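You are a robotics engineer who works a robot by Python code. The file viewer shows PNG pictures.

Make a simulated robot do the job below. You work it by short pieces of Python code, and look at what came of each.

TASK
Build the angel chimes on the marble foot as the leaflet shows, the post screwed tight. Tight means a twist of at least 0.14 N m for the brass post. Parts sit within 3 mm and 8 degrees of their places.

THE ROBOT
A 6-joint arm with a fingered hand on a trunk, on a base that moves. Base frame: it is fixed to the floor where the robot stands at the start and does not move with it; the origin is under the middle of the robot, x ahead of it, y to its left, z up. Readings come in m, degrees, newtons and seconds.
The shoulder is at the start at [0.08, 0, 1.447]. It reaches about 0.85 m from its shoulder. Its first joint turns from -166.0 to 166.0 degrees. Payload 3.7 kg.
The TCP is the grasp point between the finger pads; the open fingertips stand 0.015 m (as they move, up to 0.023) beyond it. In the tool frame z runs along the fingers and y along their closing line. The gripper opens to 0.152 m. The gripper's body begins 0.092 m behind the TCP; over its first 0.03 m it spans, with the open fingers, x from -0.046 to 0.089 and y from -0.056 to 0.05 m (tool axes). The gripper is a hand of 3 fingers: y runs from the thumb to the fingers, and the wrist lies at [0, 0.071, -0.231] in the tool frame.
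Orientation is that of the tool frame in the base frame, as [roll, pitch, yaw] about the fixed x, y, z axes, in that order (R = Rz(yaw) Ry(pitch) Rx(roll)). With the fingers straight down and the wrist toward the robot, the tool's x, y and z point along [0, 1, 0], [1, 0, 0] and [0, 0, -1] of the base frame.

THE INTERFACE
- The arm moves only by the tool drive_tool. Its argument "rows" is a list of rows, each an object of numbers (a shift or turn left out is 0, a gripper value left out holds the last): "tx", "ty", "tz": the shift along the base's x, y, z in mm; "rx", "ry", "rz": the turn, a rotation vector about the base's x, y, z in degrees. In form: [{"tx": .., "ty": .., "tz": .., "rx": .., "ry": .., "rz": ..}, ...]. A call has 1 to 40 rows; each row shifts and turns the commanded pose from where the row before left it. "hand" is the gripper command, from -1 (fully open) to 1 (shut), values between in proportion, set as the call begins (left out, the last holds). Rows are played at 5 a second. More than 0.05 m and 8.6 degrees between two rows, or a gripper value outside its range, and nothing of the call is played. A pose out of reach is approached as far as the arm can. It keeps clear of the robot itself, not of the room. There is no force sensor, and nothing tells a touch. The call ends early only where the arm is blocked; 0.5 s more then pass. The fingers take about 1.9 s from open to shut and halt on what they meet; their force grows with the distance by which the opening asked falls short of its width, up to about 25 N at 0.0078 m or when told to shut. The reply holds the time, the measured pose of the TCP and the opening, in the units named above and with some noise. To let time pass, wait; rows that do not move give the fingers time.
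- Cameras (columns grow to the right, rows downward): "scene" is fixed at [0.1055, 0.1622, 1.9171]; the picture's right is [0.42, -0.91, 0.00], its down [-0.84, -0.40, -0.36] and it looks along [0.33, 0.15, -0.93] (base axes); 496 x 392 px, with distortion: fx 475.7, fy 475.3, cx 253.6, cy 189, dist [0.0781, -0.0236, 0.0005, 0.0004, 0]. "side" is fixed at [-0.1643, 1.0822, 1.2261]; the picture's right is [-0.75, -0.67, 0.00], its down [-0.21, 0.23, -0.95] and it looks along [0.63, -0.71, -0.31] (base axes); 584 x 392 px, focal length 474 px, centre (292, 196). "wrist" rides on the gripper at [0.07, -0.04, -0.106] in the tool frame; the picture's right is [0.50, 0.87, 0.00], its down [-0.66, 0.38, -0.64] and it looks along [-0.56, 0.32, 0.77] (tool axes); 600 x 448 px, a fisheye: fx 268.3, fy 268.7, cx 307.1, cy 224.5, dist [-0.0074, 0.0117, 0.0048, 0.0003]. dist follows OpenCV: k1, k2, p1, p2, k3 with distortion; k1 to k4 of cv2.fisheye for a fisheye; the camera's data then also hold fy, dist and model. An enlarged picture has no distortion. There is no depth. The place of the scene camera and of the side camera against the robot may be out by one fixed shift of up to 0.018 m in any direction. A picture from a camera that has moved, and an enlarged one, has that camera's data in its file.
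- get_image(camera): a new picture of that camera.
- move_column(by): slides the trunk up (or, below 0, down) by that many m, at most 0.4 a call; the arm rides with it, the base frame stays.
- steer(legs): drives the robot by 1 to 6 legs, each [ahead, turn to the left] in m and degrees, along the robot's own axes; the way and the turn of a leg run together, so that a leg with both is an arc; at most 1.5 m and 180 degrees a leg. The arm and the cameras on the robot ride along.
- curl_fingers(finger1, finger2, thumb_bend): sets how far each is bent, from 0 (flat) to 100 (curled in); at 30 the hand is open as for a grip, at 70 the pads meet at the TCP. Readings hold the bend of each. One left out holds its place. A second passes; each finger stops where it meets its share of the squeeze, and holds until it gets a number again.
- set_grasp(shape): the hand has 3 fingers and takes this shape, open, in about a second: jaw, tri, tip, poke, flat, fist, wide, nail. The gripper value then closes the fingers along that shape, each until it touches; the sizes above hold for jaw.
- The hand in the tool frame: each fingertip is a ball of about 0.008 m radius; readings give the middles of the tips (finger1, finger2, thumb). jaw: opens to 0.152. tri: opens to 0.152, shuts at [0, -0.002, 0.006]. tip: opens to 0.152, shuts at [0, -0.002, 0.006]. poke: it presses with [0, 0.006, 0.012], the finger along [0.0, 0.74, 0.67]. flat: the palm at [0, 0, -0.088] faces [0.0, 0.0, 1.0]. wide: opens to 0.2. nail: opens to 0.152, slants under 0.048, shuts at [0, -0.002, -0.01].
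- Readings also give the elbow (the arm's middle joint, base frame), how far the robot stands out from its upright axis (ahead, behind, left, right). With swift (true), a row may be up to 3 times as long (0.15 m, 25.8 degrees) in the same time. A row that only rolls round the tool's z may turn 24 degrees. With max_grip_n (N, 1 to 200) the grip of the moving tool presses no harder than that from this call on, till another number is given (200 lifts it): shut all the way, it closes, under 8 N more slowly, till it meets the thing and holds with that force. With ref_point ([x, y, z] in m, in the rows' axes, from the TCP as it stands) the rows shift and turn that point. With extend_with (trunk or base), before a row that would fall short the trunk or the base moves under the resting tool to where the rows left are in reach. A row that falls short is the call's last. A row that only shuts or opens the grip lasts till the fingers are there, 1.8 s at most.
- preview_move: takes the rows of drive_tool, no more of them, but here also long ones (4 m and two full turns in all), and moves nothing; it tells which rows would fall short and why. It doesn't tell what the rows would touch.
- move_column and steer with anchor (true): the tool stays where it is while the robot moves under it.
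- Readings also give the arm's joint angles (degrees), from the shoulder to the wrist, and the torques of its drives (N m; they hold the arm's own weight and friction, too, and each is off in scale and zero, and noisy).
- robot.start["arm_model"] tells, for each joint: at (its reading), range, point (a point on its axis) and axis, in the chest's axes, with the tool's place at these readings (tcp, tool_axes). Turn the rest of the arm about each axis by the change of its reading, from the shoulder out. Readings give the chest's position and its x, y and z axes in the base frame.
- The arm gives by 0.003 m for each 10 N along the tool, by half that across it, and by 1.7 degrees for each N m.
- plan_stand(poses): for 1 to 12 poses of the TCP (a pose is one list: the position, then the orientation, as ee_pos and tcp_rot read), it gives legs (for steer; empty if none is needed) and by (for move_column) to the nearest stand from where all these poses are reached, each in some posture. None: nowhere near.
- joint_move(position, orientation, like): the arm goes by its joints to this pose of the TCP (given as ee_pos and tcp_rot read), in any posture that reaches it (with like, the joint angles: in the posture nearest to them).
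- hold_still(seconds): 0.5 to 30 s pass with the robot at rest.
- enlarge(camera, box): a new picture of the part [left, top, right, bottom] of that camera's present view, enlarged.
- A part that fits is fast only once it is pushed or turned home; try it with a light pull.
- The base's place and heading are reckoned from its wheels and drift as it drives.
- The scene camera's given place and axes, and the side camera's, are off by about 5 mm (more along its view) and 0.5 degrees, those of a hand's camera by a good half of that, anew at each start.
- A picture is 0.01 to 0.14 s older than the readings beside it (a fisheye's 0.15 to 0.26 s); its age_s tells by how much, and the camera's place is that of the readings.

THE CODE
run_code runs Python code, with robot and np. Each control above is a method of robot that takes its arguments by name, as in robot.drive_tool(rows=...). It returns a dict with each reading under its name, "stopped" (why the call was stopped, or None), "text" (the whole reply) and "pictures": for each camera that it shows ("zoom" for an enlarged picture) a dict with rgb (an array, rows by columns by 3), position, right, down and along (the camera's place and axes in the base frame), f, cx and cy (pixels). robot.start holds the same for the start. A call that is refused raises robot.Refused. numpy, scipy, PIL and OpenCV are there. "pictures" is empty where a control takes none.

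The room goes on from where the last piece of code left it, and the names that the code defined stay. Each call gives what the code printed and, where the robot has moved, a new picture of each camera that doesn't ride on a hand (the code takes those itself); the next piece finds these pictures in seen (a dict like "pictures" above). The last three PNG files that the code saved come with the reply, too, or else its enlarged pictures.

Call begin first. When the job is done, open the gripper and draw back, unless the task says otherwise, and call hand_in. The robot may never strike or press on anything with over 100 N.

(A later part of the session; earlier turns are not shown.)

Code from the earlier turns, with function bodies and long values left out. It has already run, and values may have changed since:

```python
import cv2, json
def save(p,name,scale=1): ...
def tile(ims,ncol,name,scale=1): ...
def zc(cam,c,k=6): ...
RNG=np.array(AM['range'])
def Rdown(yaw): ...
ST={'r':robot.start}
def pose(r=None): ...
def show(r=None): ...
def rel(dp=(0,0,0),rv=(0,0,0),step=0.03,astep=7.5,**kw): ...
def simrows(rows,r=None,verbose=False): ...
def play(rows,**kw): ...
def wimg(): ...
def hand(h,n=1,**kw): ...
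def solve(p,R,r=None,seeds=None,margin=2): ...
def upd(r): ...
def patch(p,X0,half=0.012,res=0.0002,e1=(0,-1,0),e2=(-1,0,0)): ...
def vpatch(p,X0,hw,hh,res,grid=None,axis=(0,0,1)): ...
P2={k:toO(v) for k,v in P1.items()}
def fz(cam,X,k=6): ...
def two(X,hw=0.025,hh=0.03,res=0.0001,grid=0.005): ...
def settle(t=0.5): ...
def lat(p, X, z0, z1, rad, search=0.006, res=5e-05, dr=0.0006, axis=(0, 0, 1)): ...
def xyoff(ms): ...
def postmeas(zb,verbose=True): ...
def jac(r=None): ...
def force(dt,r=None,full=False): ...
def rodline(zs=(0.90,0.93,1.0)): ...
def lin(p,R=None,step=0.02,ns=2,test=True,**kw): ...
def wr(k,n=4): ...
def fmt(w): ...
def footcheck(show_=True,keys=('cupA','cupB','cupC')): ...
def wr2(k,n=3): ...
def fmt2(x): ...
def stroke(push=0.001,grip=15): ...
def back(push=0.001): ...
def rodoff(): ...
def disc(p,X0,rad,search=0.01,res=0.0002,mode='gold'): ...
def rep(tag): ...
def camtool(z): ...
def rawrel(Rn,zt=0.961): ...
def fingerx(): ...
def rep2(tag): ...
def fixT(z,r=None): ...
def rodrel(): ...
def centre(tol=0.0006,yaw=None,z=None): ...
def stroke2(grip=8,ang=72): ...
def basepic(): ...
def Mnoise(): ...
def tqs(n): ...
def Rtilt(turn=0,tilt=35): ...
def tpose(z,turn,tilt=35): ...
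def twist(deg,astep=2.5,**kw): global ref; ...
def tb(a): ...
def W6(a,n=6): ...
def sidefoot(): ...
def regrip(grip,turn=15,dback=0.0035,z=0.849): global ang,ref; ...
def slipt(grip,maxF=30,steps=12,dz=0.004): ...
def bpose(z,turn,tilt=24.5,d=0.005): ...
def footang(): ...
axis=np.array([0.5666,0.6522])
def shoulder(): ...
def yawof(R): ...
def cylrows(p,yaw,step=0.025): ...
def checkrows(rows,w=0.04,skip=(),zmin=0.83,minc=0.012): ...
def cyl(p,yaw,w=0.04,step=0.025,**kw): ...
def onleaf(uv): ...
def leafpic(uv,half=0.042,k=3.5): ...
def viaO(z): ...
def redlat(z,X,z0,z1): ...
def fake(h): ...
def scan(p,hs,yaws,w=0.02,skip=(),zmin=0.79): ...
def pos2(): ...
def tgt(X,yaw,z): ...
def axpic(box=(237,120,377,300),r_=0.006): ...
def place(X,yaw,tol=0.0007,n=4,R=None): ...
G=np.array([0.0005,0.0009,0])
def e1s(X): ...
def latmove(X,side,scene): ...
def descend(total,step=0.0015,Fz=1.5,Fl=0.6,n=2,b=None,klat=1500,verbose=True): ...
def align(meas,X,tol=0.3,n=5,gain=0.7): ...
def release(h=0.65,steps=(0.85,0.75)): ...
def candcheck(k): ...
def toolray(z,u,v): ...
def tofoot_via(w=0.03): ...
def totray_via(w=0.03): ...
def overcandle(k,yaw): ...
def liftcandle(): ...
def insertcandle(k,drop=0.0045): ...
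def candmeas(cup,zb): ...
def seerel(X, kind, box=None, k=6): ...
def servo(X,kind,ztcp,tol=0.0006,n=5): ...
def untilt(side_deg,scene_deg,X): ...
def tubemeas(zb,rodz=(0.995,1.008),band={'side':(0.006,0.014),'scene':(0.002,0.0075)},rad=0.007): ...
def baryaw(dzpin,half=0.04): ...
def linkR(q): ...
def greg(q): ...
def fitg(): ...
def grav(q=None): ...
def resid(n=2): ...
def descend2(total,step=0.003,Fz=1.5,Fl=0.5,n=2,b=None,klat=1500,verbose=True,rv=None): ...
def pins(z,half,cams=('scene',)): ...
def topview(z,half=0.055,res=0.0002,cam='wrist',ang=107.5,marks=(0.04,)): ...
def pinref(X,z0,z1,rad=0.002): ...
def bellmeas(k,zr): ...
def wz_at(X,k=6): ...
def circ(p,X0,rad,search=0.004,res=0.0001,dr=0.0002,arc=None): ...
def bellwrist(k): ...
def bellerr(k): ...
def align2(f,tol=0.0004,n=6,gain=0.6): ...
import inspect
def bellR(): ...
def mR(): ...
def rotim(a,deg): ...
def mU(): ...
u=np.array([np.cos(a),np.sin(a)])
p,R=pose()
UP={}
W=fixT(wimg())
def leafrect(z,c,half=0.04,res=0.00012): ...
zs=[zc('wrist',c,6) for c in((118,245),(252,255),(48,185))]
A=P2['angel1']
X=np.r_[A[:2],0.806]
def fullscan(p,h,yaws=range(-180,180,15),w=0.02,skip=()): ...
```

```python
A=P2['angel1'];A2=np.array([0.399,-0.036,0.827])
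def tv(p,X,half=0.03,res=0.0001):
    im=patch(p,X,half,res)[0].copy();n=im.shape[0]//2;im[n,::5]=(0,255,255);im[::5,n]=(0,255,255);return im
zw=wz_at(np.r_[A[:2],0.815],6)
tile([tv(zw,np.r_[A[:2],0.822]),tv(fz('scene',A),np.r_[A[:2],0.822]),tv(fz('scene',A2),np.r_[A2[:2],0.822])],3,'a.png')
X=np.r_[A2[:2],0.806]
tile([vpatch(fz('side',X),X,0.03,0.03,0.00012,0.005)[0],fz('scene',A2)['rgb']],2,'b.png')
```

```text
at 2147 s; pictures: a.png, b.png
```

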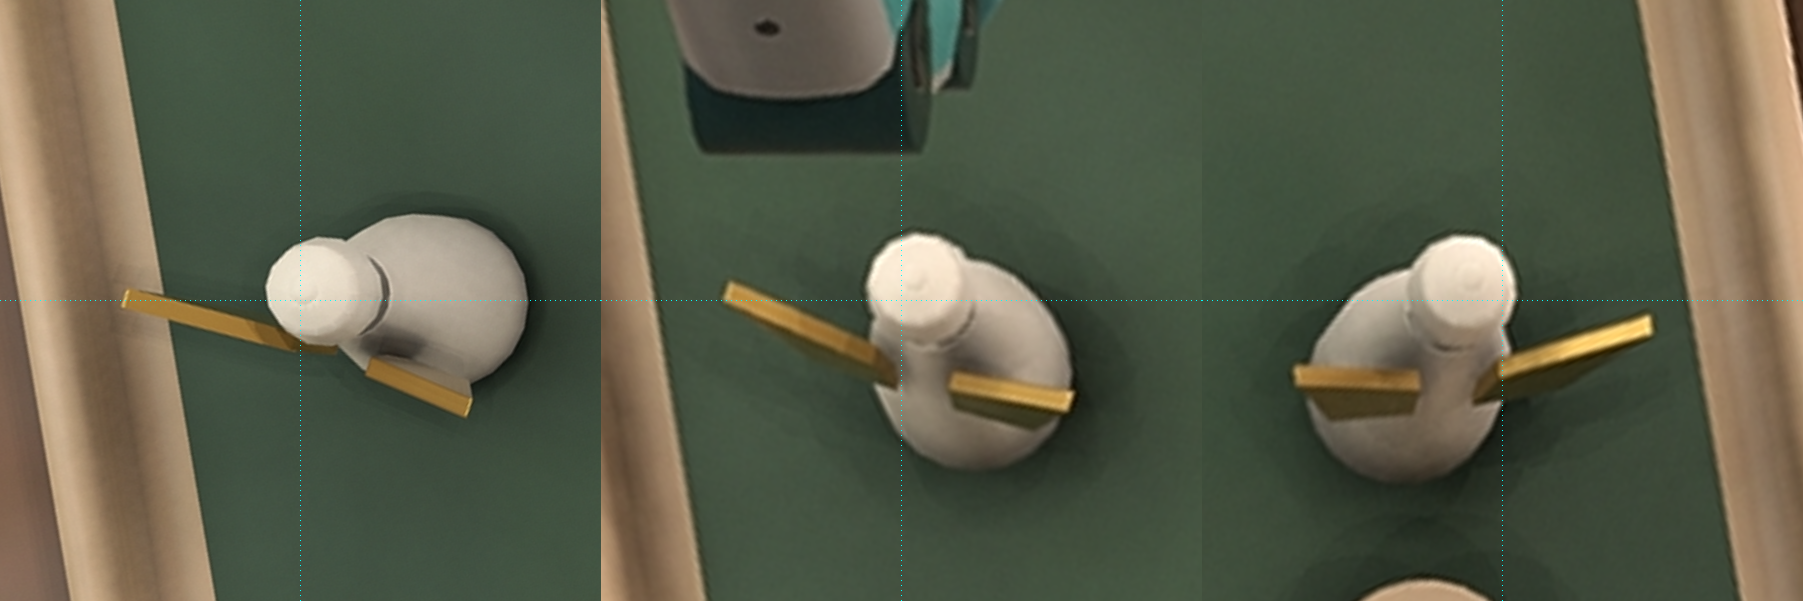

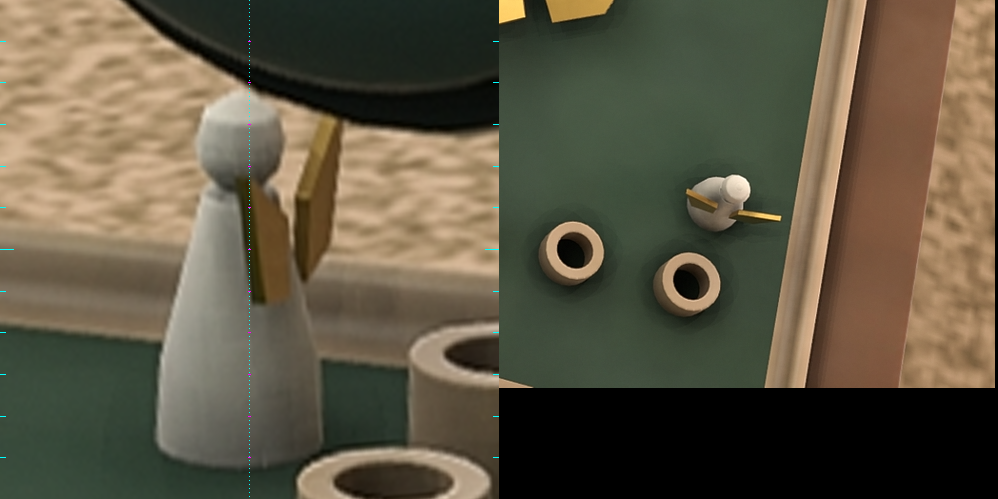

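```python
P2['angel1']=np.array([0.3643,0.3185,0.828]);P2['angel2']=np.array([0.4002,-0.032,0.828])
for z in(0.829,0.87,0.90):
    print(z)
    for h in(1.48,1.50,1.52,1.54,1.56):fullscan(np.r_[P2['angel1'][:2],z],h,yaws=[30,50,67,81,100,120])
print(robot.start['chest position'] if 'chest position' in robot.start else robot.start.keys())
print({k:v for k,v in ST['r'].items() if k not in('pictures','text')})
```

```text
0.829
 h 1.48 30:(36,-99,31) 50:(26,-99,15) 67:(20,-97,2) 81:(22,-98,-7) 100:(30,-99,-21) 120:(40,-98,-38)
 h 1.5 120:(21,-88,-33)
 h 1.52 
 h 1.54 
 h 1.56 
0.87
 h 1.48 30:(55,-112,37) 120:(57,-110,-44)
 h 1.5 30:(47,-106,34) 50:(41,-109,17) 67:(39,-110,3) 81:(40,-109,-8) 100:(43,-108,-24) 120:(50,-105,-41)
 h 1.52 30:(36,-99,31) 50:(27,-100,15) 67:(22,-98,2) 81:(23,-99,-7) 100:(31,-100,-22) 120:(40,-98,-38)
 h 1.54 120:(23,-89,-33)
 h 1.56 
0.9
 h 1.48 
 h 1.5 120:(61,-112,-45)
 h 1.52 30:(51,-109,36) 50:(46,-112,18) 100:(48,-111,-25) 120:(54,-107,-43)
 h 1.54 30:(42,-103,33) 50:(35,-105,16) 67:(33,-105,3) 81:(33,-105,-8) 100:(38,-104,-23) 120:(45,-102,-40)
 h 1.56 30:(28,-95,29) 100:(15,-91,-19) 120:(34,-94,-36)
[0.0003, 0.0013, 1.4519]
{'stopped': None, 'clock': 2146.6, 'ee_pos': [0.3968, 0.3005, 0.9508], 'tcp_rot': [-179.6, 0.5, -149.9], 'gripper_width': 0.0327, 'shape': 'tri', 'bend': [62.0, 62.0, 62.0], 'fingertips': [[0.0213, 0.0111, 0.0064], [-0.0204, 0.012, 0.0059], [0.0007, -0.0241, 0.0058]], 'joint angles': [21.8, 16.1, 0.0, 114.3, -28.6, -99.0, -145.1], 'joint torques': [1.32, 7.58, -2.24, 2.82, -0.41, 0.51, 0.04], 'elbow': [0.1427, 0.4094, 1.0406], 'trunk travel left (down, up)': [-0.717, 0.123], 'robot x, y, heading': [-0.064, 0.4247, 9.0], 'stands out': [0.484, 0.268, 0.304, 0.304], 'chest position': [-0.0609, 0.4256, 1.3577], 'chest axes':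 [[0.9871, 0.1599, 0.0001], [-0.1599, 0.9871, 0.0001], [-0.0001, -0.0001, 1.0]]}
at 2147 s; pictures: none, as the robot has not moved
```

```python
A=P2['angel1'];hand(0.66,3)
print(cyl(tgt(A,-165,0.90),-165,w=0.025))
upd(robot.move_column(by=0.122,anchor=True));settle();show()
lin(tgt(A,-165,0.858),Rdown(-165));show()
rows=cylrows(tgt(A,-293,0.858),-293)
o=simrows(rows)
for ok,q in o[::2]:print(ok,q.round(0))
print(checkrows(rows,w=0.025,zmin=0.828,minc=0.008))
print(robot.preview_move(rows=rows)['text'])
save(wimg(),'w.png')
```

```text
(np.float64(0.051925655497179646), 'z')
t 2152.5 p [0.365, 0.3183, 0.9012] rot [179.6, -0.1, -165.4] w 0.0262 q [18.4, 6.3, 0.0, 88.8, -36.5, -79.3, -112.0] chest [-0.06, 0.4248, 1.4789] base [-0.064, 0.4247, 9.0]
t 2154.1 p [0.3677, 0.3168, 0.8569] rot [-179.9, 0.0, -164.9] w 0.0262 q [18.2, 7.1, 0.0, 78.2, -38.4, -71.1, -105.9] chest [-0.06, 0.4248, 1.4789] base [-0.064, 0.4247, 9.0]
True [  18.    8.    0.   76.  -39.  -75. -100.]
True [ 17.  11.   0.  72. -40. -83. -88.]
True [ 17.  15.   0.  68. -39. -91. -77.]
True [ 18.  18.   0.  63. -37. -97. -66.]
True [  19.   21.    0.   59.  -32. -103.  -55.]
True [  21.   23.    0.   54.  -27. -107.  -44.]
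True [  23.   26.    0.   50.  -21. -110.  -32.]
True [  25.   28.    0.   47.  -13. -112.  -20.]
True [  27.   28.    0.   45.   -6. -114.   -8.]
True [  29.   29.    0.   45.    2. -114.    3.]
(np.float64(0.010060358289565308), 'z')
every row is in reach
fingertips at the last pose, as now bent (base frame): [[0.379, 0.332, 0.854], [0.366, 0.298, 0.854], [0.344, 0.327, 0.854]]
at 2154 s; pictures: scene, side, w.png
```

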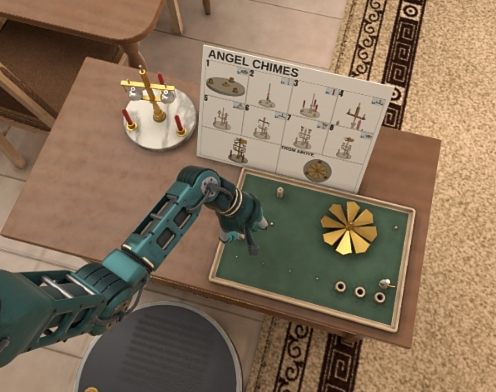

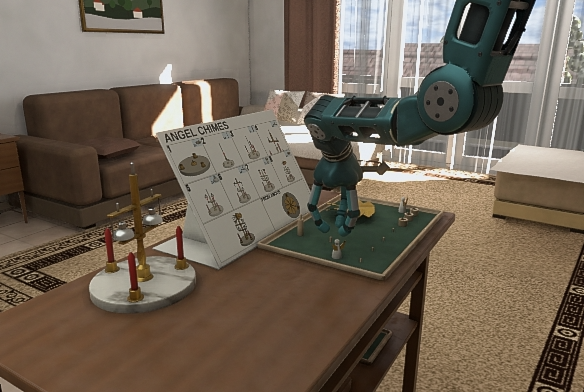

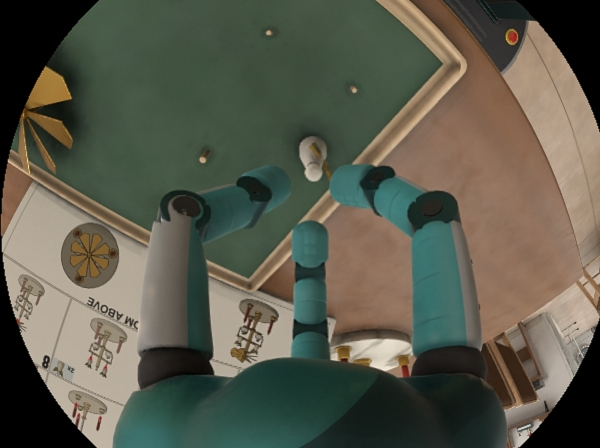

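```python
def headsee(X,k=6):
    # head centre from silhouette in the wrist camera: returns ray and point at the height of X
    z=wz_at(X,k);d=np.array(X)-z['position'];d/=np.linalg.norm(d)
    e1=np.cross(d,[0,0,1.]);e1/=np.linalg.norm(e1);e2=np.cross(d,e1)
    res=0.0001;im,XX=patch(z,X,0.014,res,e1,e2);f=cv2.GaussianBlur(im.astype(np.float32),(0,0),1.2)
    g=np.log(f.min(2)+15);gy,gx=np.gradient(g);n=im.shape[0]//2;m=60;best=None
    for r_ in(0.0052,0.0054,0.0056):
        s=np.zeros((2*m+1,2*m+1),np.float32)
        for a in np.linspace(0,2*np.pi,72,endpoint=False):
            gr=np.sqrt(np.maximum(0,-(gx*np.cos(a)+gy*np.sin(a)))).astype(np.float32)
            s+=cv2.warpAffine(gr,np.float32([[1,0,n-m+r_/res*np.cos(a)],[0,1,n-m+r_/res*np.sin(a)]]),(2*m+1,2*m+1),flags=cv2.INTER_LINEAR|cv2.WARP_INVERSE_MAP)
        if best is None or s.max()>best[0]:best=(s.max(),np.unravel_index(s.argmax(),s.shape),r_)
    i,j=best[1];i+=n-m;j+=n-m;im=im.copy();cv2.circle(im,(int(j),int(i)),int(best[2]/res),(255,0,0),1)
    dd=XX[i,j]-z['position'];dd/=np.linalg.norm(dd);Xd=z['position']+dd*(X[2]-z['position'][2])/dd[2]
    return Xd,(z['position'],dd),im
H1=np.r_[A[:2],0.8225];rays=[];ims=[]
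for y,z in((-165,None),(-230,0.856),(-293,0.852)):
    if z:cyl(tgt(A,y,z),y,w=0.025,zmin=0.828,minc=0.002)
    Xd,ry,im=headsee(H1);rays.append(ry);ims.append(im);print(y,Xd,pose()[0])
M=sum(np.eye(3)-np.outer(d,d) for o,d in rays);v=sum((np.eye(3)-np.outer(d,d))@o for o,d in rays);print('head',np.linalg.solve(M,v))
show();tile(ims+[wimg()],2,'a.png')
```

```text
-165 [0.3644 0.3172 0.8225] [0.3677 0.3168 0.8569]
-230 [0.365  0.3166 0.8225] [0.3625 0.3175 0.8575]
-293 [0.365  0.3177 0.8225] [0.3637 0.3189 0.8495]
head [0.3649 0.3171 0.8222]
t 2160.7 p [0.3637, 0.3189, 0.8495] rot [-179.7, 0.0, 66.8] w 0.0262 q [29.0, 30.3, 0.0, 40.1, 2.3, -110.7, 3.4] chest [-0.0599, 0.4248, 1.4789] base [-0.064, 0.4247, 9.0]
at 2161 s; pictures: scene, side, a.png
```

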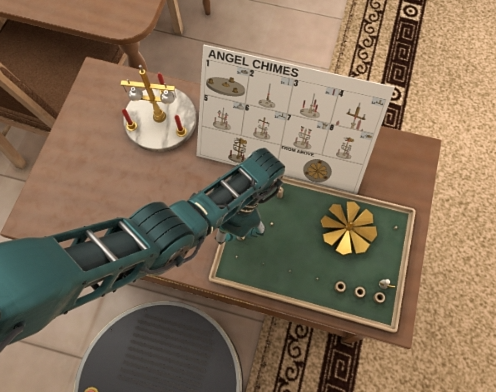

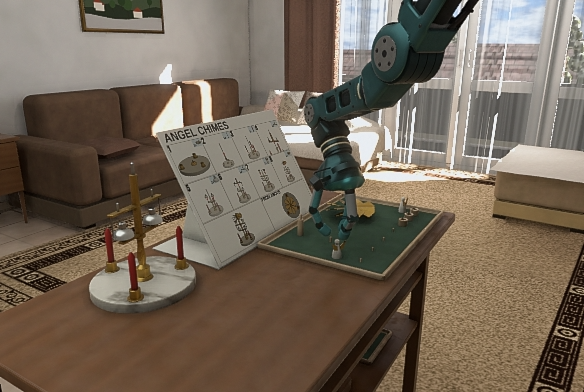

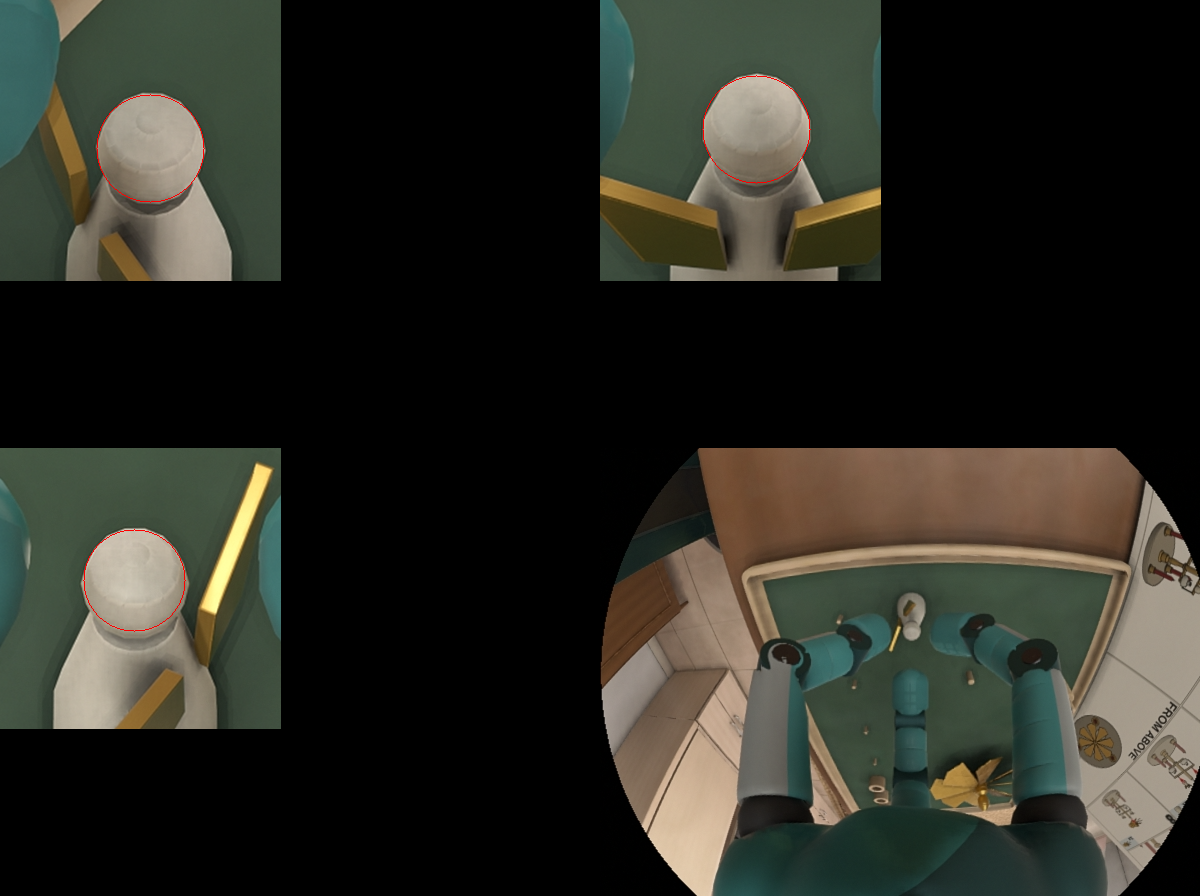

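```python
def zavg(n=4):
    return np.mean([pose(settle(0.5))[0] for _ in range(n)],0)
def headrel(H,zt=None):
    p,R=pose();zt=p[2] if zt is None else zt
    Xd,ry,im=headsee(np.r_[H[:2],H[2]+(p[2]-zt)])
    return (Xd-(p+R@G))[:2],im
def headservo(H,ztcp,n=6,tol=0.0005):
    for it in range(n):
        zt=zavg(3)[2];e,im=headrel(H,zt);dz=ztcp-zt;print('  head',(e*1000).round(2),'dz %.2f'%(dz*1000))
        if np.linalg.norm(e)<tol and abs(dz)<0.0006:break
        if it==n-1:break
        rel([e[0]*0.6,e[1]*0.6,dz*0.6]);settle(0.5)
    return im
H1=np.array([0.3649,0.3171,0.8222])
hand(0.68,3)
e,im=headrel(H1);print(e)
p,R=pose();rel([e[0]*0.7,e[1]*0.7,0.835-p[2]],step=0.005);settle(0.6)
im=headservo(H1,0.8292);show()
X=np.r_[H1[:2],0.815]
tile([im,vpatch(fz('side',X),X,0.035,0.035,0.0001,0.005)[0],wz_at(H1,3)],3,'a.png',0.9)
```

```text
[ 0.0003 -0.0015]
  head [-1.03 -1.74] dz -8.30
  head [ 0.19 -0.21] dz -2.77
  head [-0.2 -0.4] dz -0.30
t 2169.8 p [0.3653, 0.3173, 0.8295] rot [-179.7, 0.0, 66.9] w 0.0256 q [29.2, 37.2, 0.0, 20.9, 2.1, -98.4, 2.8] chest [-0.06, 0.4248, 1.4789] base [-0.064, 0.4247, 9.0]
at 2170 s; pictures: scene, side, a.png
```

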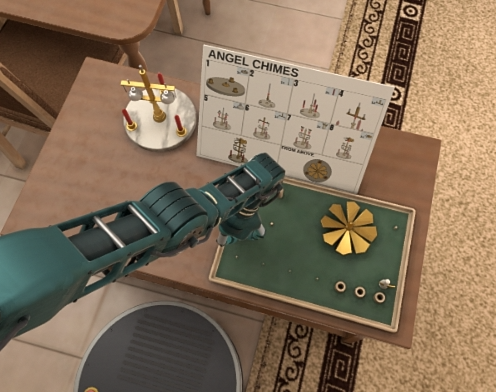

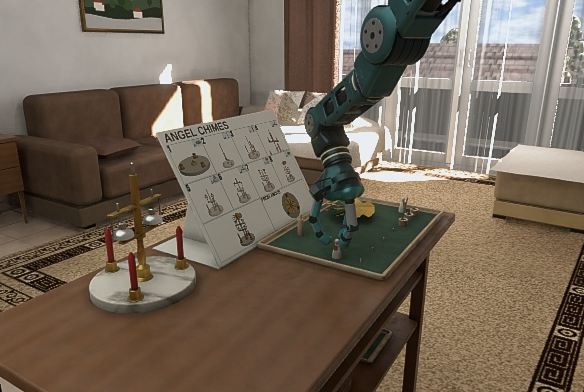

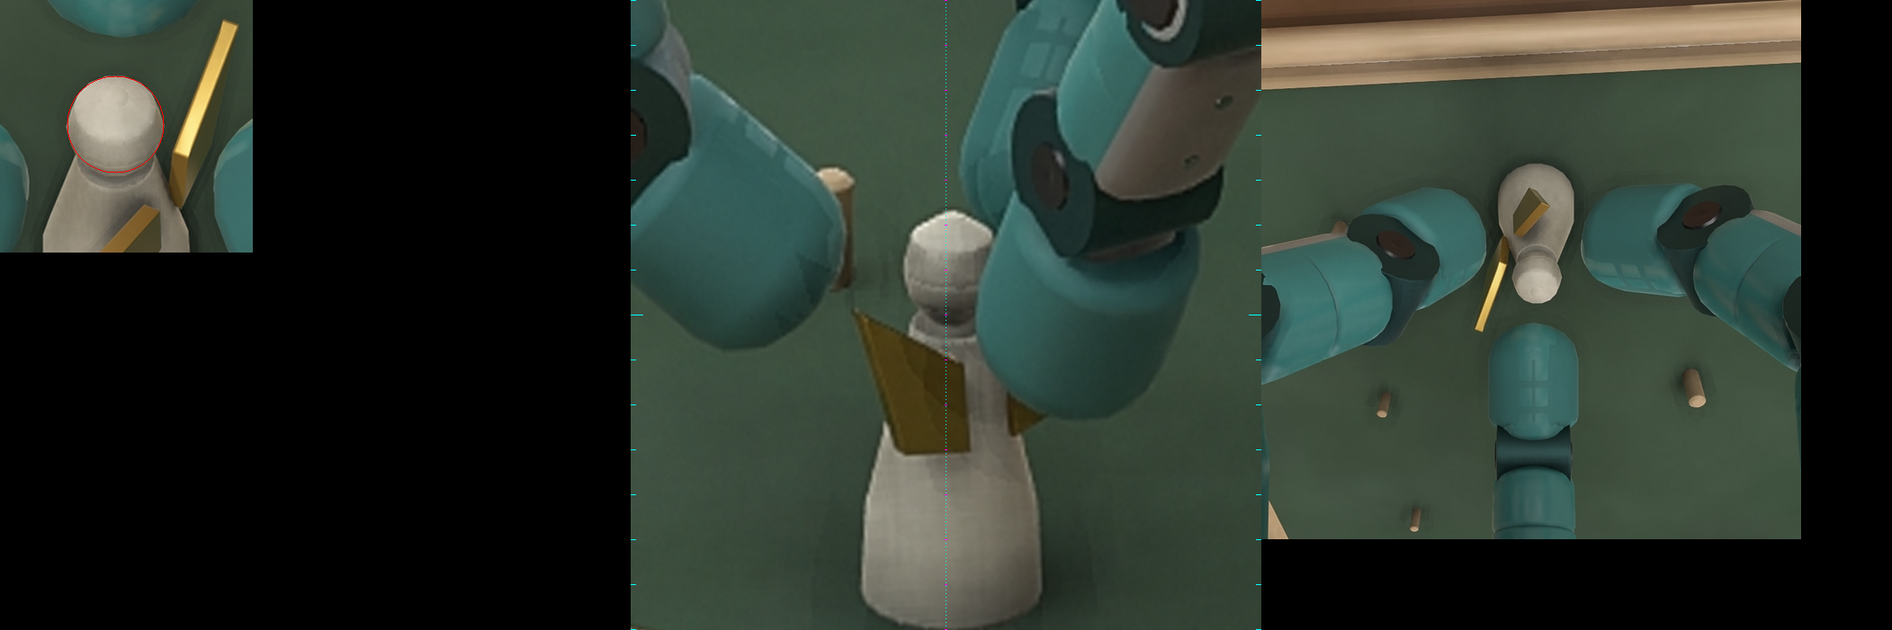

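```python
im=headservo(H1,0.8286,n=4);b=resid(4)
hand(1,12,max_grip_n=5);settle();show();print(force(resid(3)-b),ST['r']['fingertips'])
X=np.r_[H1[:2],0.815]
tile([vpatch(fz('side',X),X,0.035,0.035,0.0001,0.005)[0],wz_at(H1,4)],2,'a.png')
```

```text
head [-0.2 -0.4] dz -0.90
  head [-0.2 -0.4] dz -0.90
  head [ 0.63 -0.45] dz -0.73
  head [ 0.63 -0.47] dz -0.70
t 2184.2 p [0.3624, 0.3156, 0.8292] rot [-179.6, 0.1, 66.9] w 0.0078 q [29.3, 38.1, 0.0, 18.6, 2.0, -97.0, 2.6] chest [-0.06, 0.4248, 1.4789] base [-0.064, 0.4247, 9.0]
[-0.0474  0.0397  0.0111] [[0.0112, 0.0065, 0.0059], [-0.01, 0.0061, 0.0067], [0.0003, -0.0103, 0.0064]]
at 2186 s; pictures: scene, side, a.png
```

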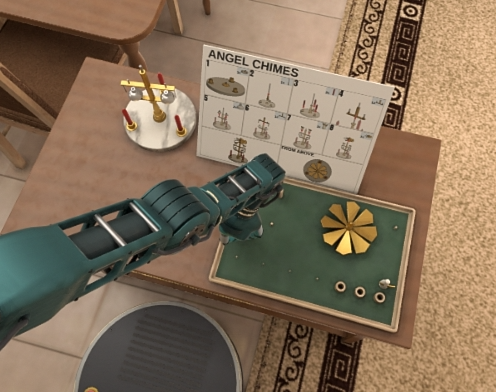

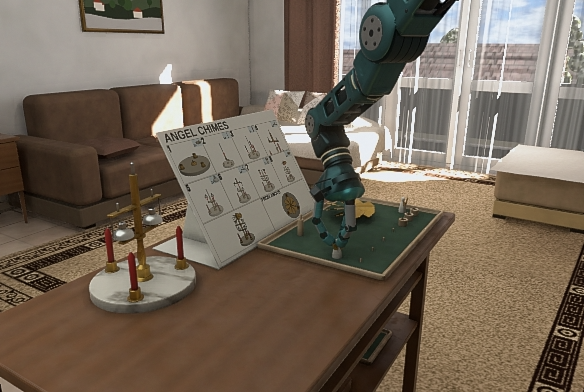

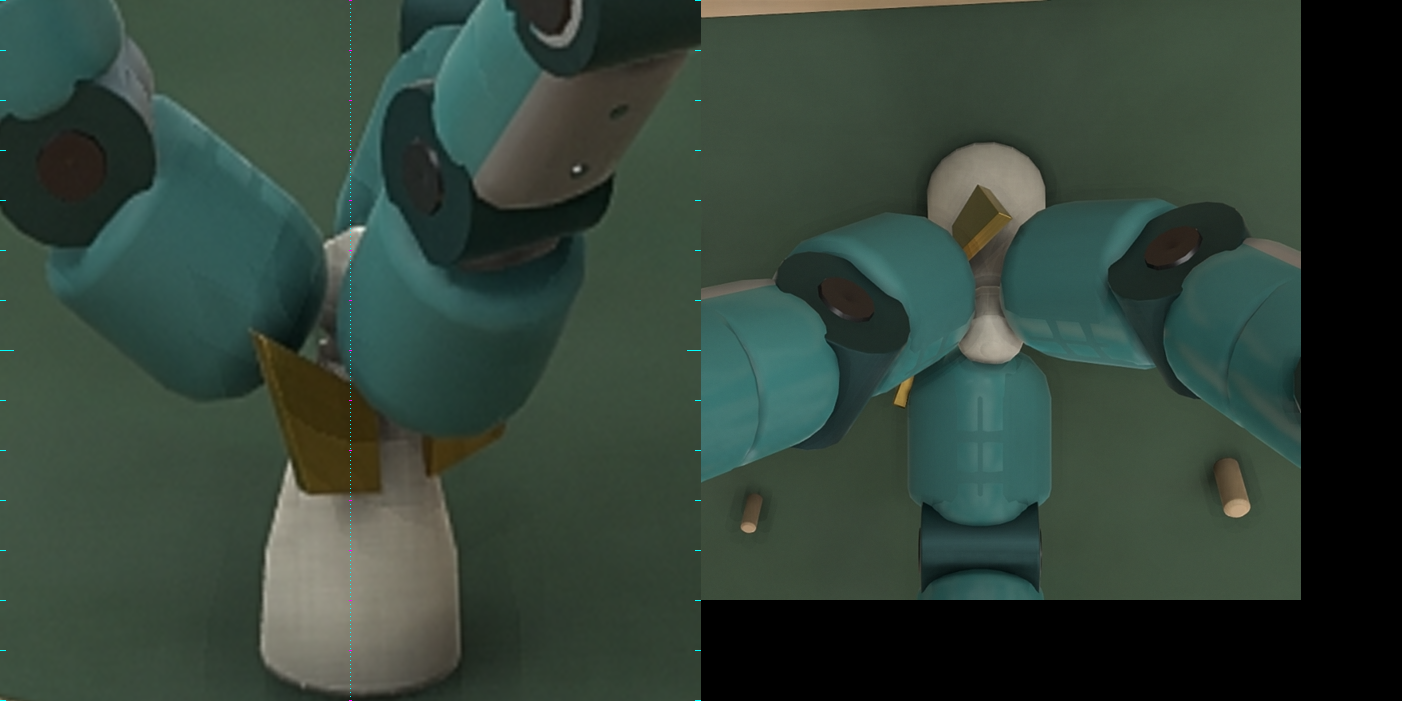

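```python
for s in (0.004,0.008,0.010):
    rel([0,0,s],step=0.004);settle(0.5);F=force(resid(2)-b);print(round(pose()[0][2],4),F.round(2))
    if np.linalg.norm(F)>2:break
show();p,R=pose();X=np.r_[H1[:2],0.82]
tile([vpatch(fz('side',X),X,0.035,0.04,0.0001,0.005)[0],wz_at(p+R@[0,0,0.007],4)],2,'a.png')
```

```text
0.8328 [ 0.03 -0.   -0.05]
0.8412 [ 0.02  0.04 -0.08]
0.8506 [-0.03  0.02 -0.06]
t 2192.7 p [0.3628, 0.3166, 0.8506] rot [-179.7, 0.1, 66.9] w 0.0081 q [29.2, 30.3, 0.0, 40.1, 2.1, -110.7, 3.1] chest [-0.06, 0.4248, 1.4789] base [-0.064, 0.4247, 9.0]
at 2193 s; pictures: scene, side, a.png
```

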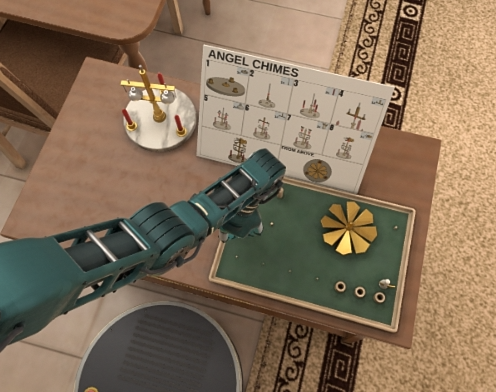

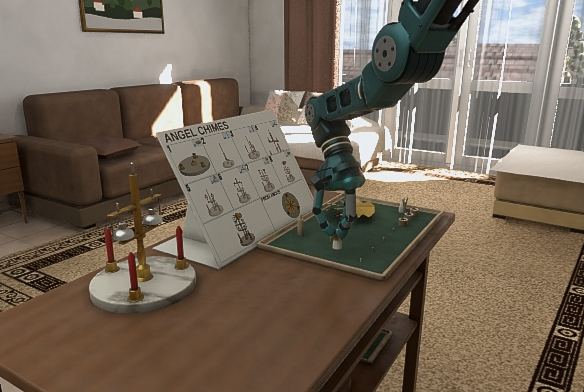

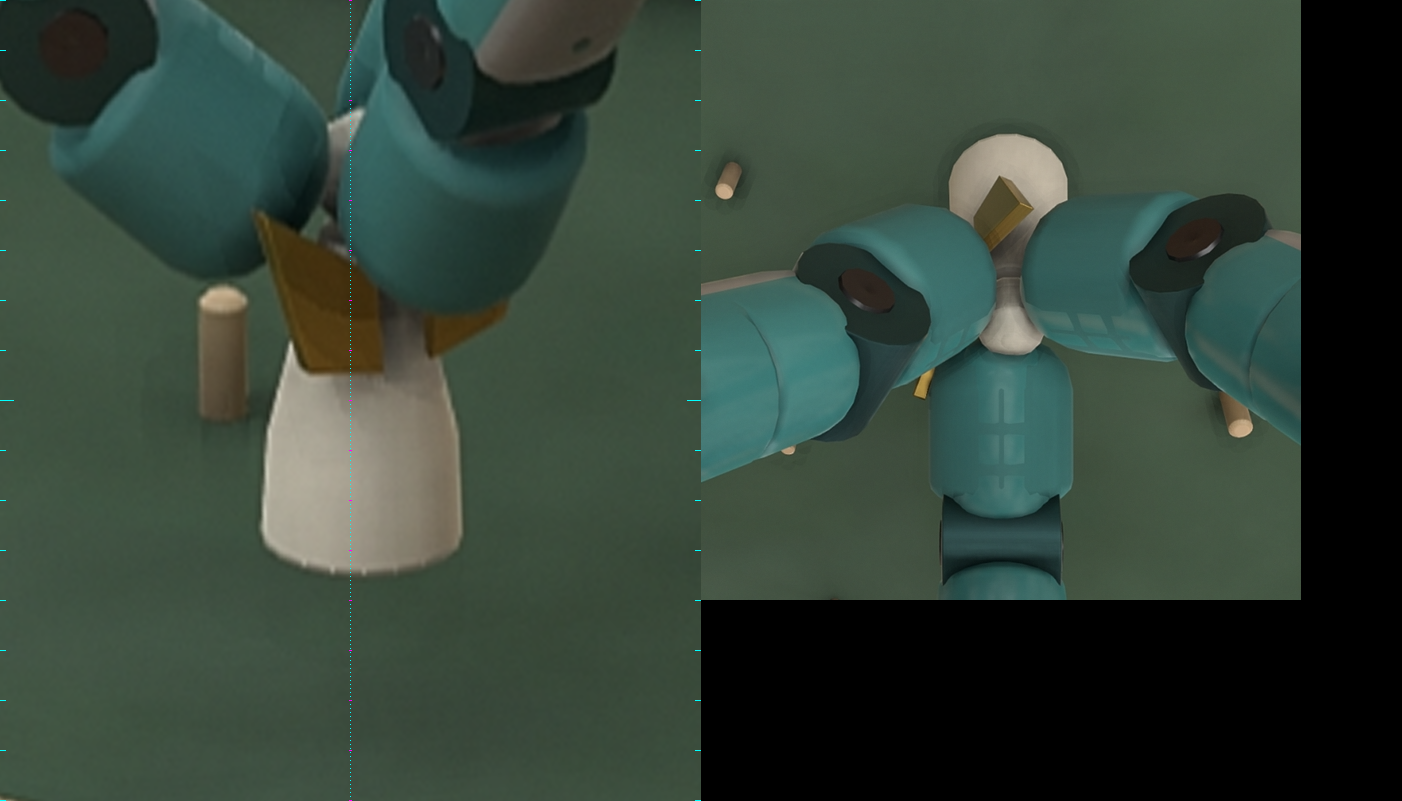

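```python
LA=0.0435
print(cyl(tgt(H1,130,0.853),130,w=0.012,zmin=0.80))
print(cyl(tgt(H1,200,0.89),200,w=0.012,zmin=0.80))
print(cyl([0.41,0.36,0.95],-130,w=0.012))
upd(robot.move_column(by=-0.12,anchor=True));settle();show()
print(cyl([0.46,0.52,1.02],-105,w=0.012))
print(cyl([0.48,0.67,1.03],-80,w=0.012));show()
p,R=pose();X=p+R@(G+[0,0,0.025])
tile(two(X,0.035,0.035,0.00012)+[wimg()],3,'a.png')
```

```text
(np.float64(0.03154259652609259), 'z')
(np.float64(0.036364569307747785), 'z')
(np.float64(0.052642429573466765), 'z')
t 2205.7 p [0.4103, 0.3599, 0.949] rot [179.9, 0.1, -129.8] w 0.0086 q [14.7, 13.9, 0.0, 116.0, -21.3, -95.0, -154.3] chest [-0.0597, 0.4246, 1.3615] base [-0.064, 0.4247, 9.0]
(np.float64(0.10808655548273138), 'z')
(np.float64(0.037955838959325666), 'post')
t 2211.9 p [0.4773, 0.6697, 1.03] rot [180.0, 0.1, -79.9] w 0.0081 q [-20.0, 36.7, 0.0, 96.3, -12.0, -94.5, -166.0] chest [-0.0597, 0.4249, 1.3615] base [-0.064, 0.4247, 9.0]
at 2212 s; pictures: scene, side, a.png
```

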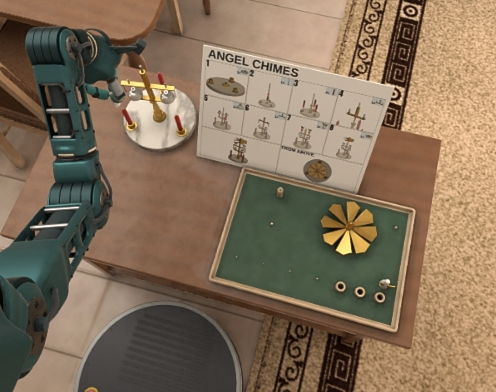

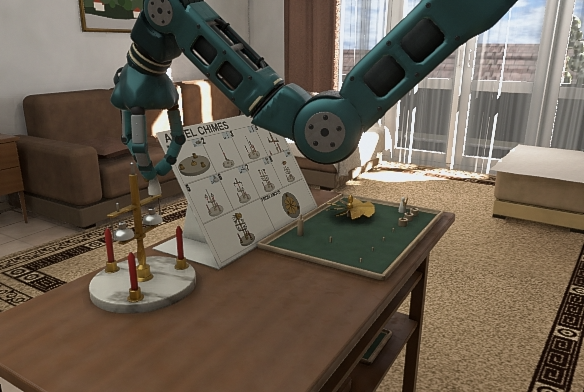

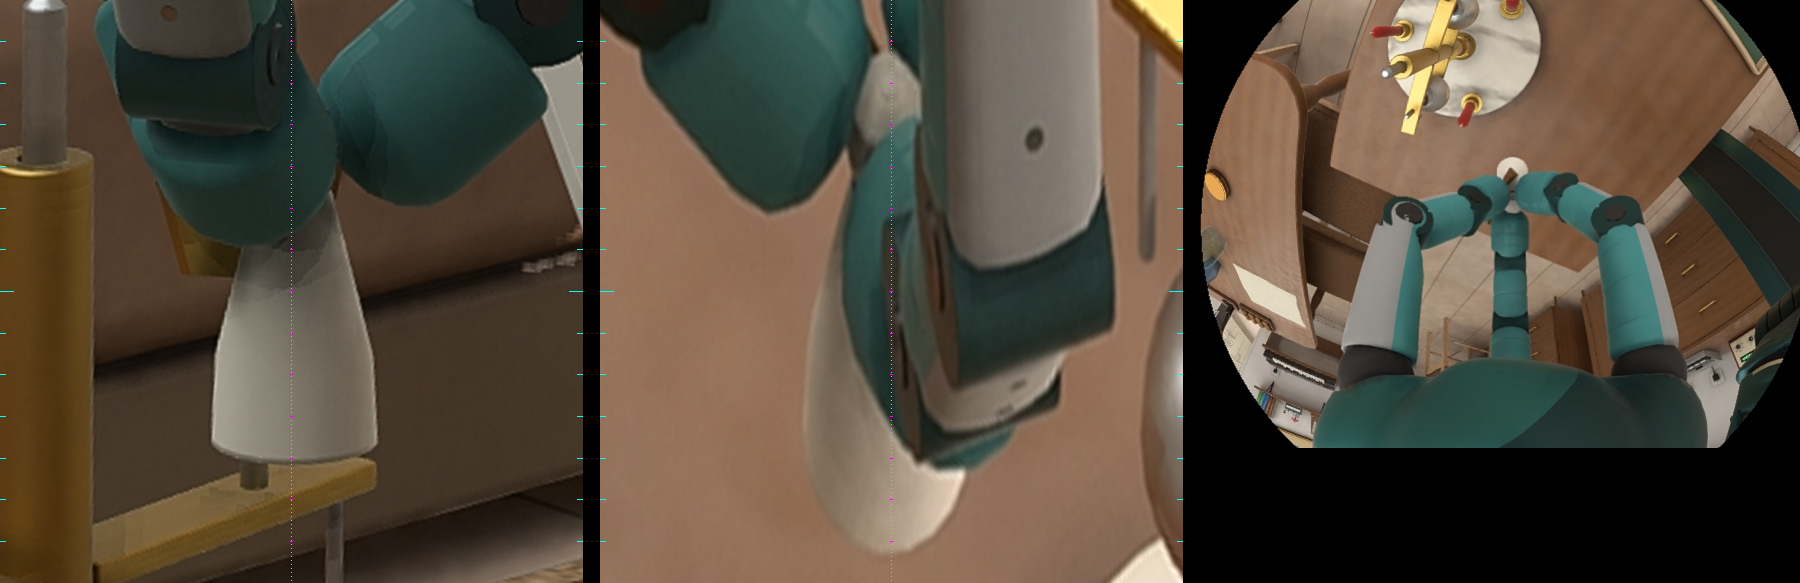

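```python
print(cyl(tgt(UP['L'],-78,1.022),-78,w=0.010,step=0.012));show()
def barview(z,X,half=0.03,res=0.0001,ang=107.5):
    a=np.radians(ang);e1=-np.array([np.cos(a),np.sin(a),0]);e2=np.array([e1[1],-e1[0],0])
    im=patch(z,X,half,res,e1,e2)[0].copy();n=im.shape[0]//2;im[n,::5]=(0,255,255);im[::5,n]=(0,255,255);return im
p,R=pose();Xw=p+R@(G+[0,0,0.0045])
tile([barview(wz_at(Xw,4),Xw)]+two(np.r_[UP['L'][:2],0.975],0.03,0.035,0.00012),3,'a.png')
save(wimg(),'w.png')
```

```text
Traceback (most recent call last):
  File "code150", line 1, in <module>
    print(cyl(tgt(UP['L'],-78,1.022),-78,w=0.010,step=0.012));show()
          ~~~^^^^^^^^^^^^^^^^^^^^^^^^^^^^^^^^^^^^^^^^^^^^^^^
  File "code73", line 28, in cyl
    rows=cylrows(p,yaw,step);c=checkrows(rows,w,**kw);play(rows+[{}]*2);settle(0.7);return c
                               ~~~~~~~~~^^^^^^^^^^^^^
  File "code73", line 25, in checkrows
    if c[0]<minc:raise Exception('clearance %s'%(c,))
                 ^^^^^^^^^^^^^^^^^^^^^^^^^^^^^^^^^^^^
Exception: clearance (np.float64(0.011672768306713738), 'post')
at 2212 s; pictures: none, as the robot has not moved
```

```python
print(cyl(tgt(UP['L'],-79,1.022),-79,w=0.010,step=0.012,minc=0.007));show()
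def barview(z,X,half=0.03,res=0.0001,ang=107.5):
    a=np.radians(ang);e1=-np.array([np.cos(a),np.sin(a),0]);e2=np.array([e1[1],-e1[0],0])
    im=patch(z,X,half,res,e1,e2)[0].copy();n=im.shape[0]//2;im[n,::5]=(0,255,255);im[::5,n]=(0,255,255);return im
p,R=pose();Xw=p+R@(G+[0,0,0.0045])
tile([barview(wz_at(Xw,4),Xw)]+two(np.r_[UP['L'][:2],0.975],0.03,0.035,0.00012),3,'a.png')
save(wimg(),'w.png')
```

```text
(np.float64(0.012134863147527833), 'post')
t 2214.9 p [0.5576, 0.6927, 1.021] rot [-179.8, -0.2, -79.0] w 0.0083 q [-18.0, 48.6, 0.0, 68.9, -10.7, -78.8, -165.6] chest [-0.0596, 0.4248, 1.3615] base [-0.064, 0.4247, 9.0]
at 2215 s; pictures: scene, side, a.png, w.png
```

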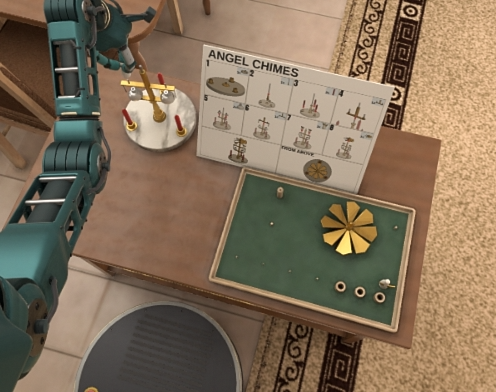

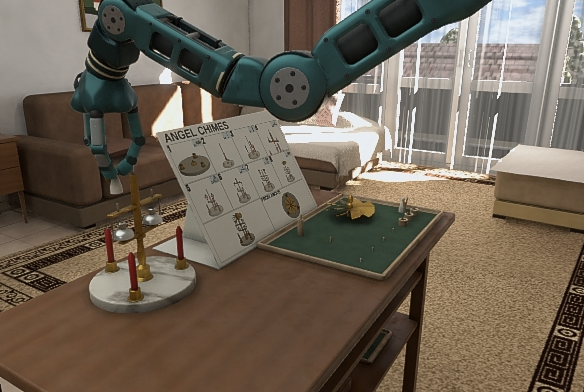

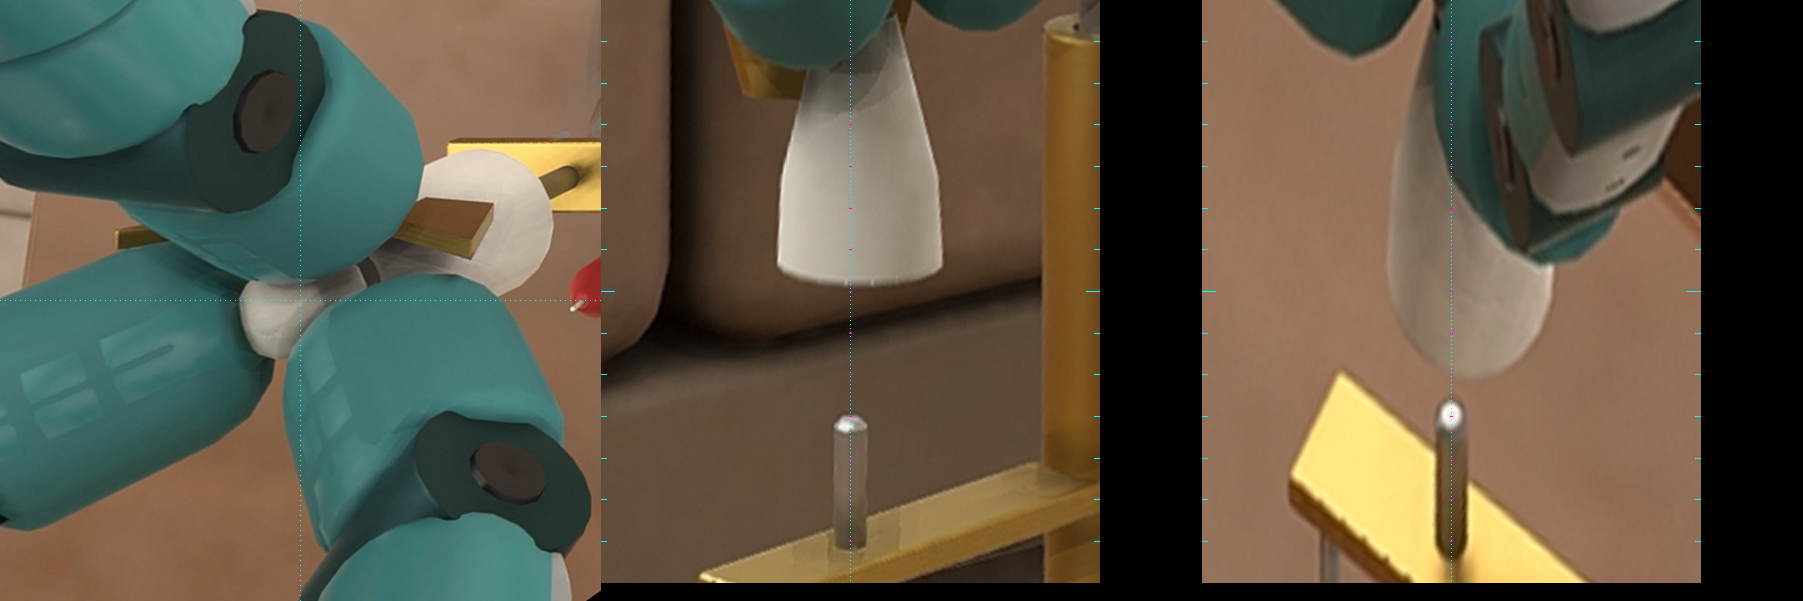

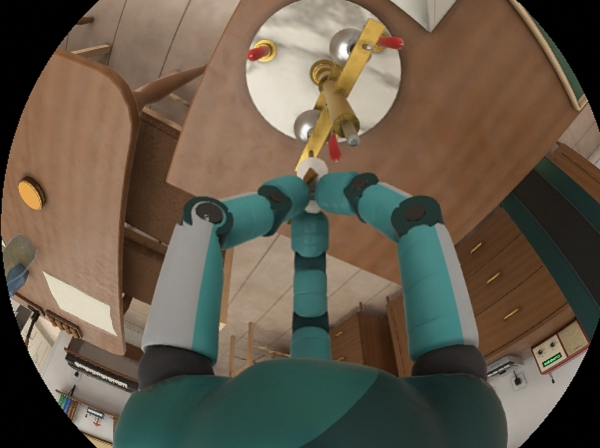

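```python
def angelmeas(k,scene=True):
    X=UP[k];zb=pose()[0][2]-LA
    zs=fz('side',np.r_[X[:2],0.965]);m=lat(zs,X,zb+0.001,zb+0.006,0.0098,search=0.004,dr=0.0002)
    pin=lat(zs,X,0.947,0.9505,0.002,search=0.003,dr=0.0002)[0]
    ims=[vpatch(zs,np.r_[X[:2],0.968],0.03,0.035,0.00012,0.005)[0]];sc=0
    if scene:
        zc_=fz('scene',np.r_[X[:2],0.965]);K,rk,ik=circ(zc_,np.r_[X[:2],zb+0.0005],0.0098,search=0.004,dr=0.0001,arc=(-85,85))
        sc=e1s(X)[1]@(K-X)[:2];ims+=[vpatch(zc_,np.r_[X[:2],0.968],0.03,0.035,0.00012,0.005)[0],ik]
    print('side base %.2f pin %.2f scene %.2f'%(m[0]*1000,pin*1000,sc*1000))
    return np.array([m[0]-pin,sc])*1000,ims
d=latmove(UP['L'],-1.14,-2.4)*0.8
rel([d[0],d[1],-0.0135],[0,0,1.2],step=0.005);settle(0.7)
o,ims=align(lambda:angelmeas('L'),UP['L'],tol=0.35,n=6,gain=0.55)
o,ims=angelmeas('L');show();tile(ims,3,'a.png')
```

```text
side base -1.10 pin -0.10 scene 0.07
side base -0.40 pin -0.10 scene -0.36
side base -0.50 pin -0.10 scene -0.41
side base -0.45 pin -0.10 scene -0.41
side base 0.05 pin -0.10 scene 0.59
side base 0.05 pin -0.10 scene 0.53
side base 0.05 pin -0.10 scene 0.53
t 2224.5 p [0.556, 0.694, 1.0075] rot [-179.9, -0.3, -77.9] w 0.0083 q [-18.1, 47.7, 0.0, 67.7, -10.2, -76.6, -166.0] chest [-0.0597, 0.4248, 1.3615] base [-0.064, 0.4247, 9.0]
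at 2224 s; pictures: scene, side, a.png
```

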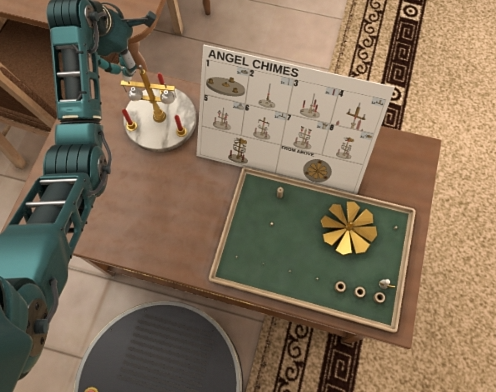

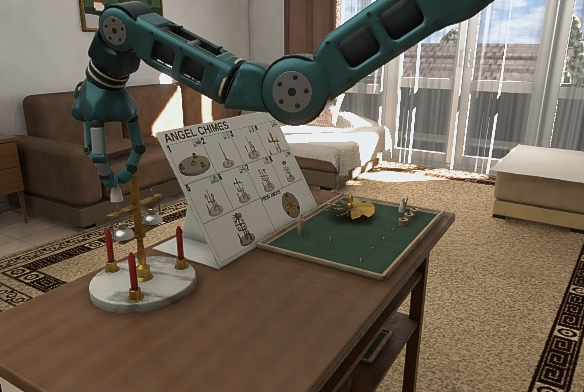

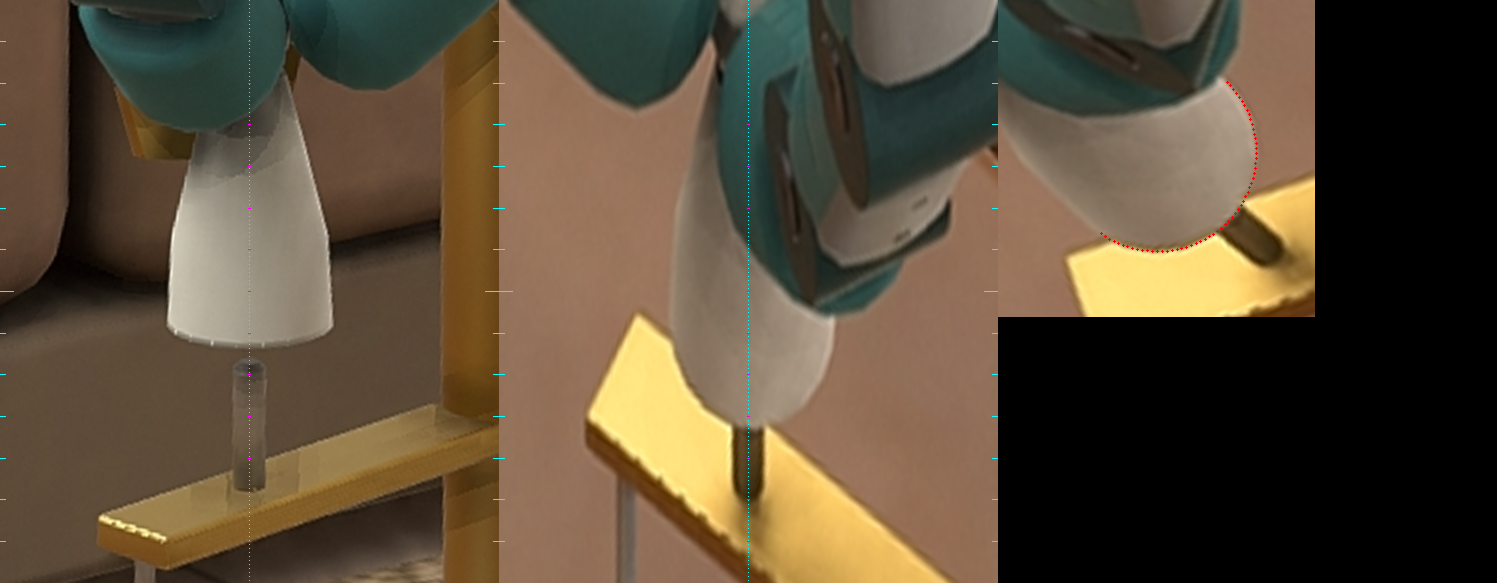

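```python
F,b=descend2(0.010,step=0.002,Fz=0.6,Fl=0.3)
o,ims=angelmeas('L');show();tile(ims[:2],2,'a.png')
```

```text
2.0 z 1.0063 [-0.01 -0.01 -0.05]
  4.0 z 1.0037 [ 0.03  0.03 -0.07]
  6.0 z 1.0020 [ 0.31 -0.04  0.91]
side base -0.45 pin 0.50 scene 1.27
t 2233.2 p [0.5559, 0.6962, 1.002] rot [-179.8, -0.3, -77.9] w 0.0088 q [-18.2, 47.4, 0.0, 67.1, -10.3, -75.8, -165.7] chest [-0.0599, 0.4246, 1.3615] base [-0.064, 0.4247, 9.0]
at 2233 s; pictures: scene, side, a.png
```

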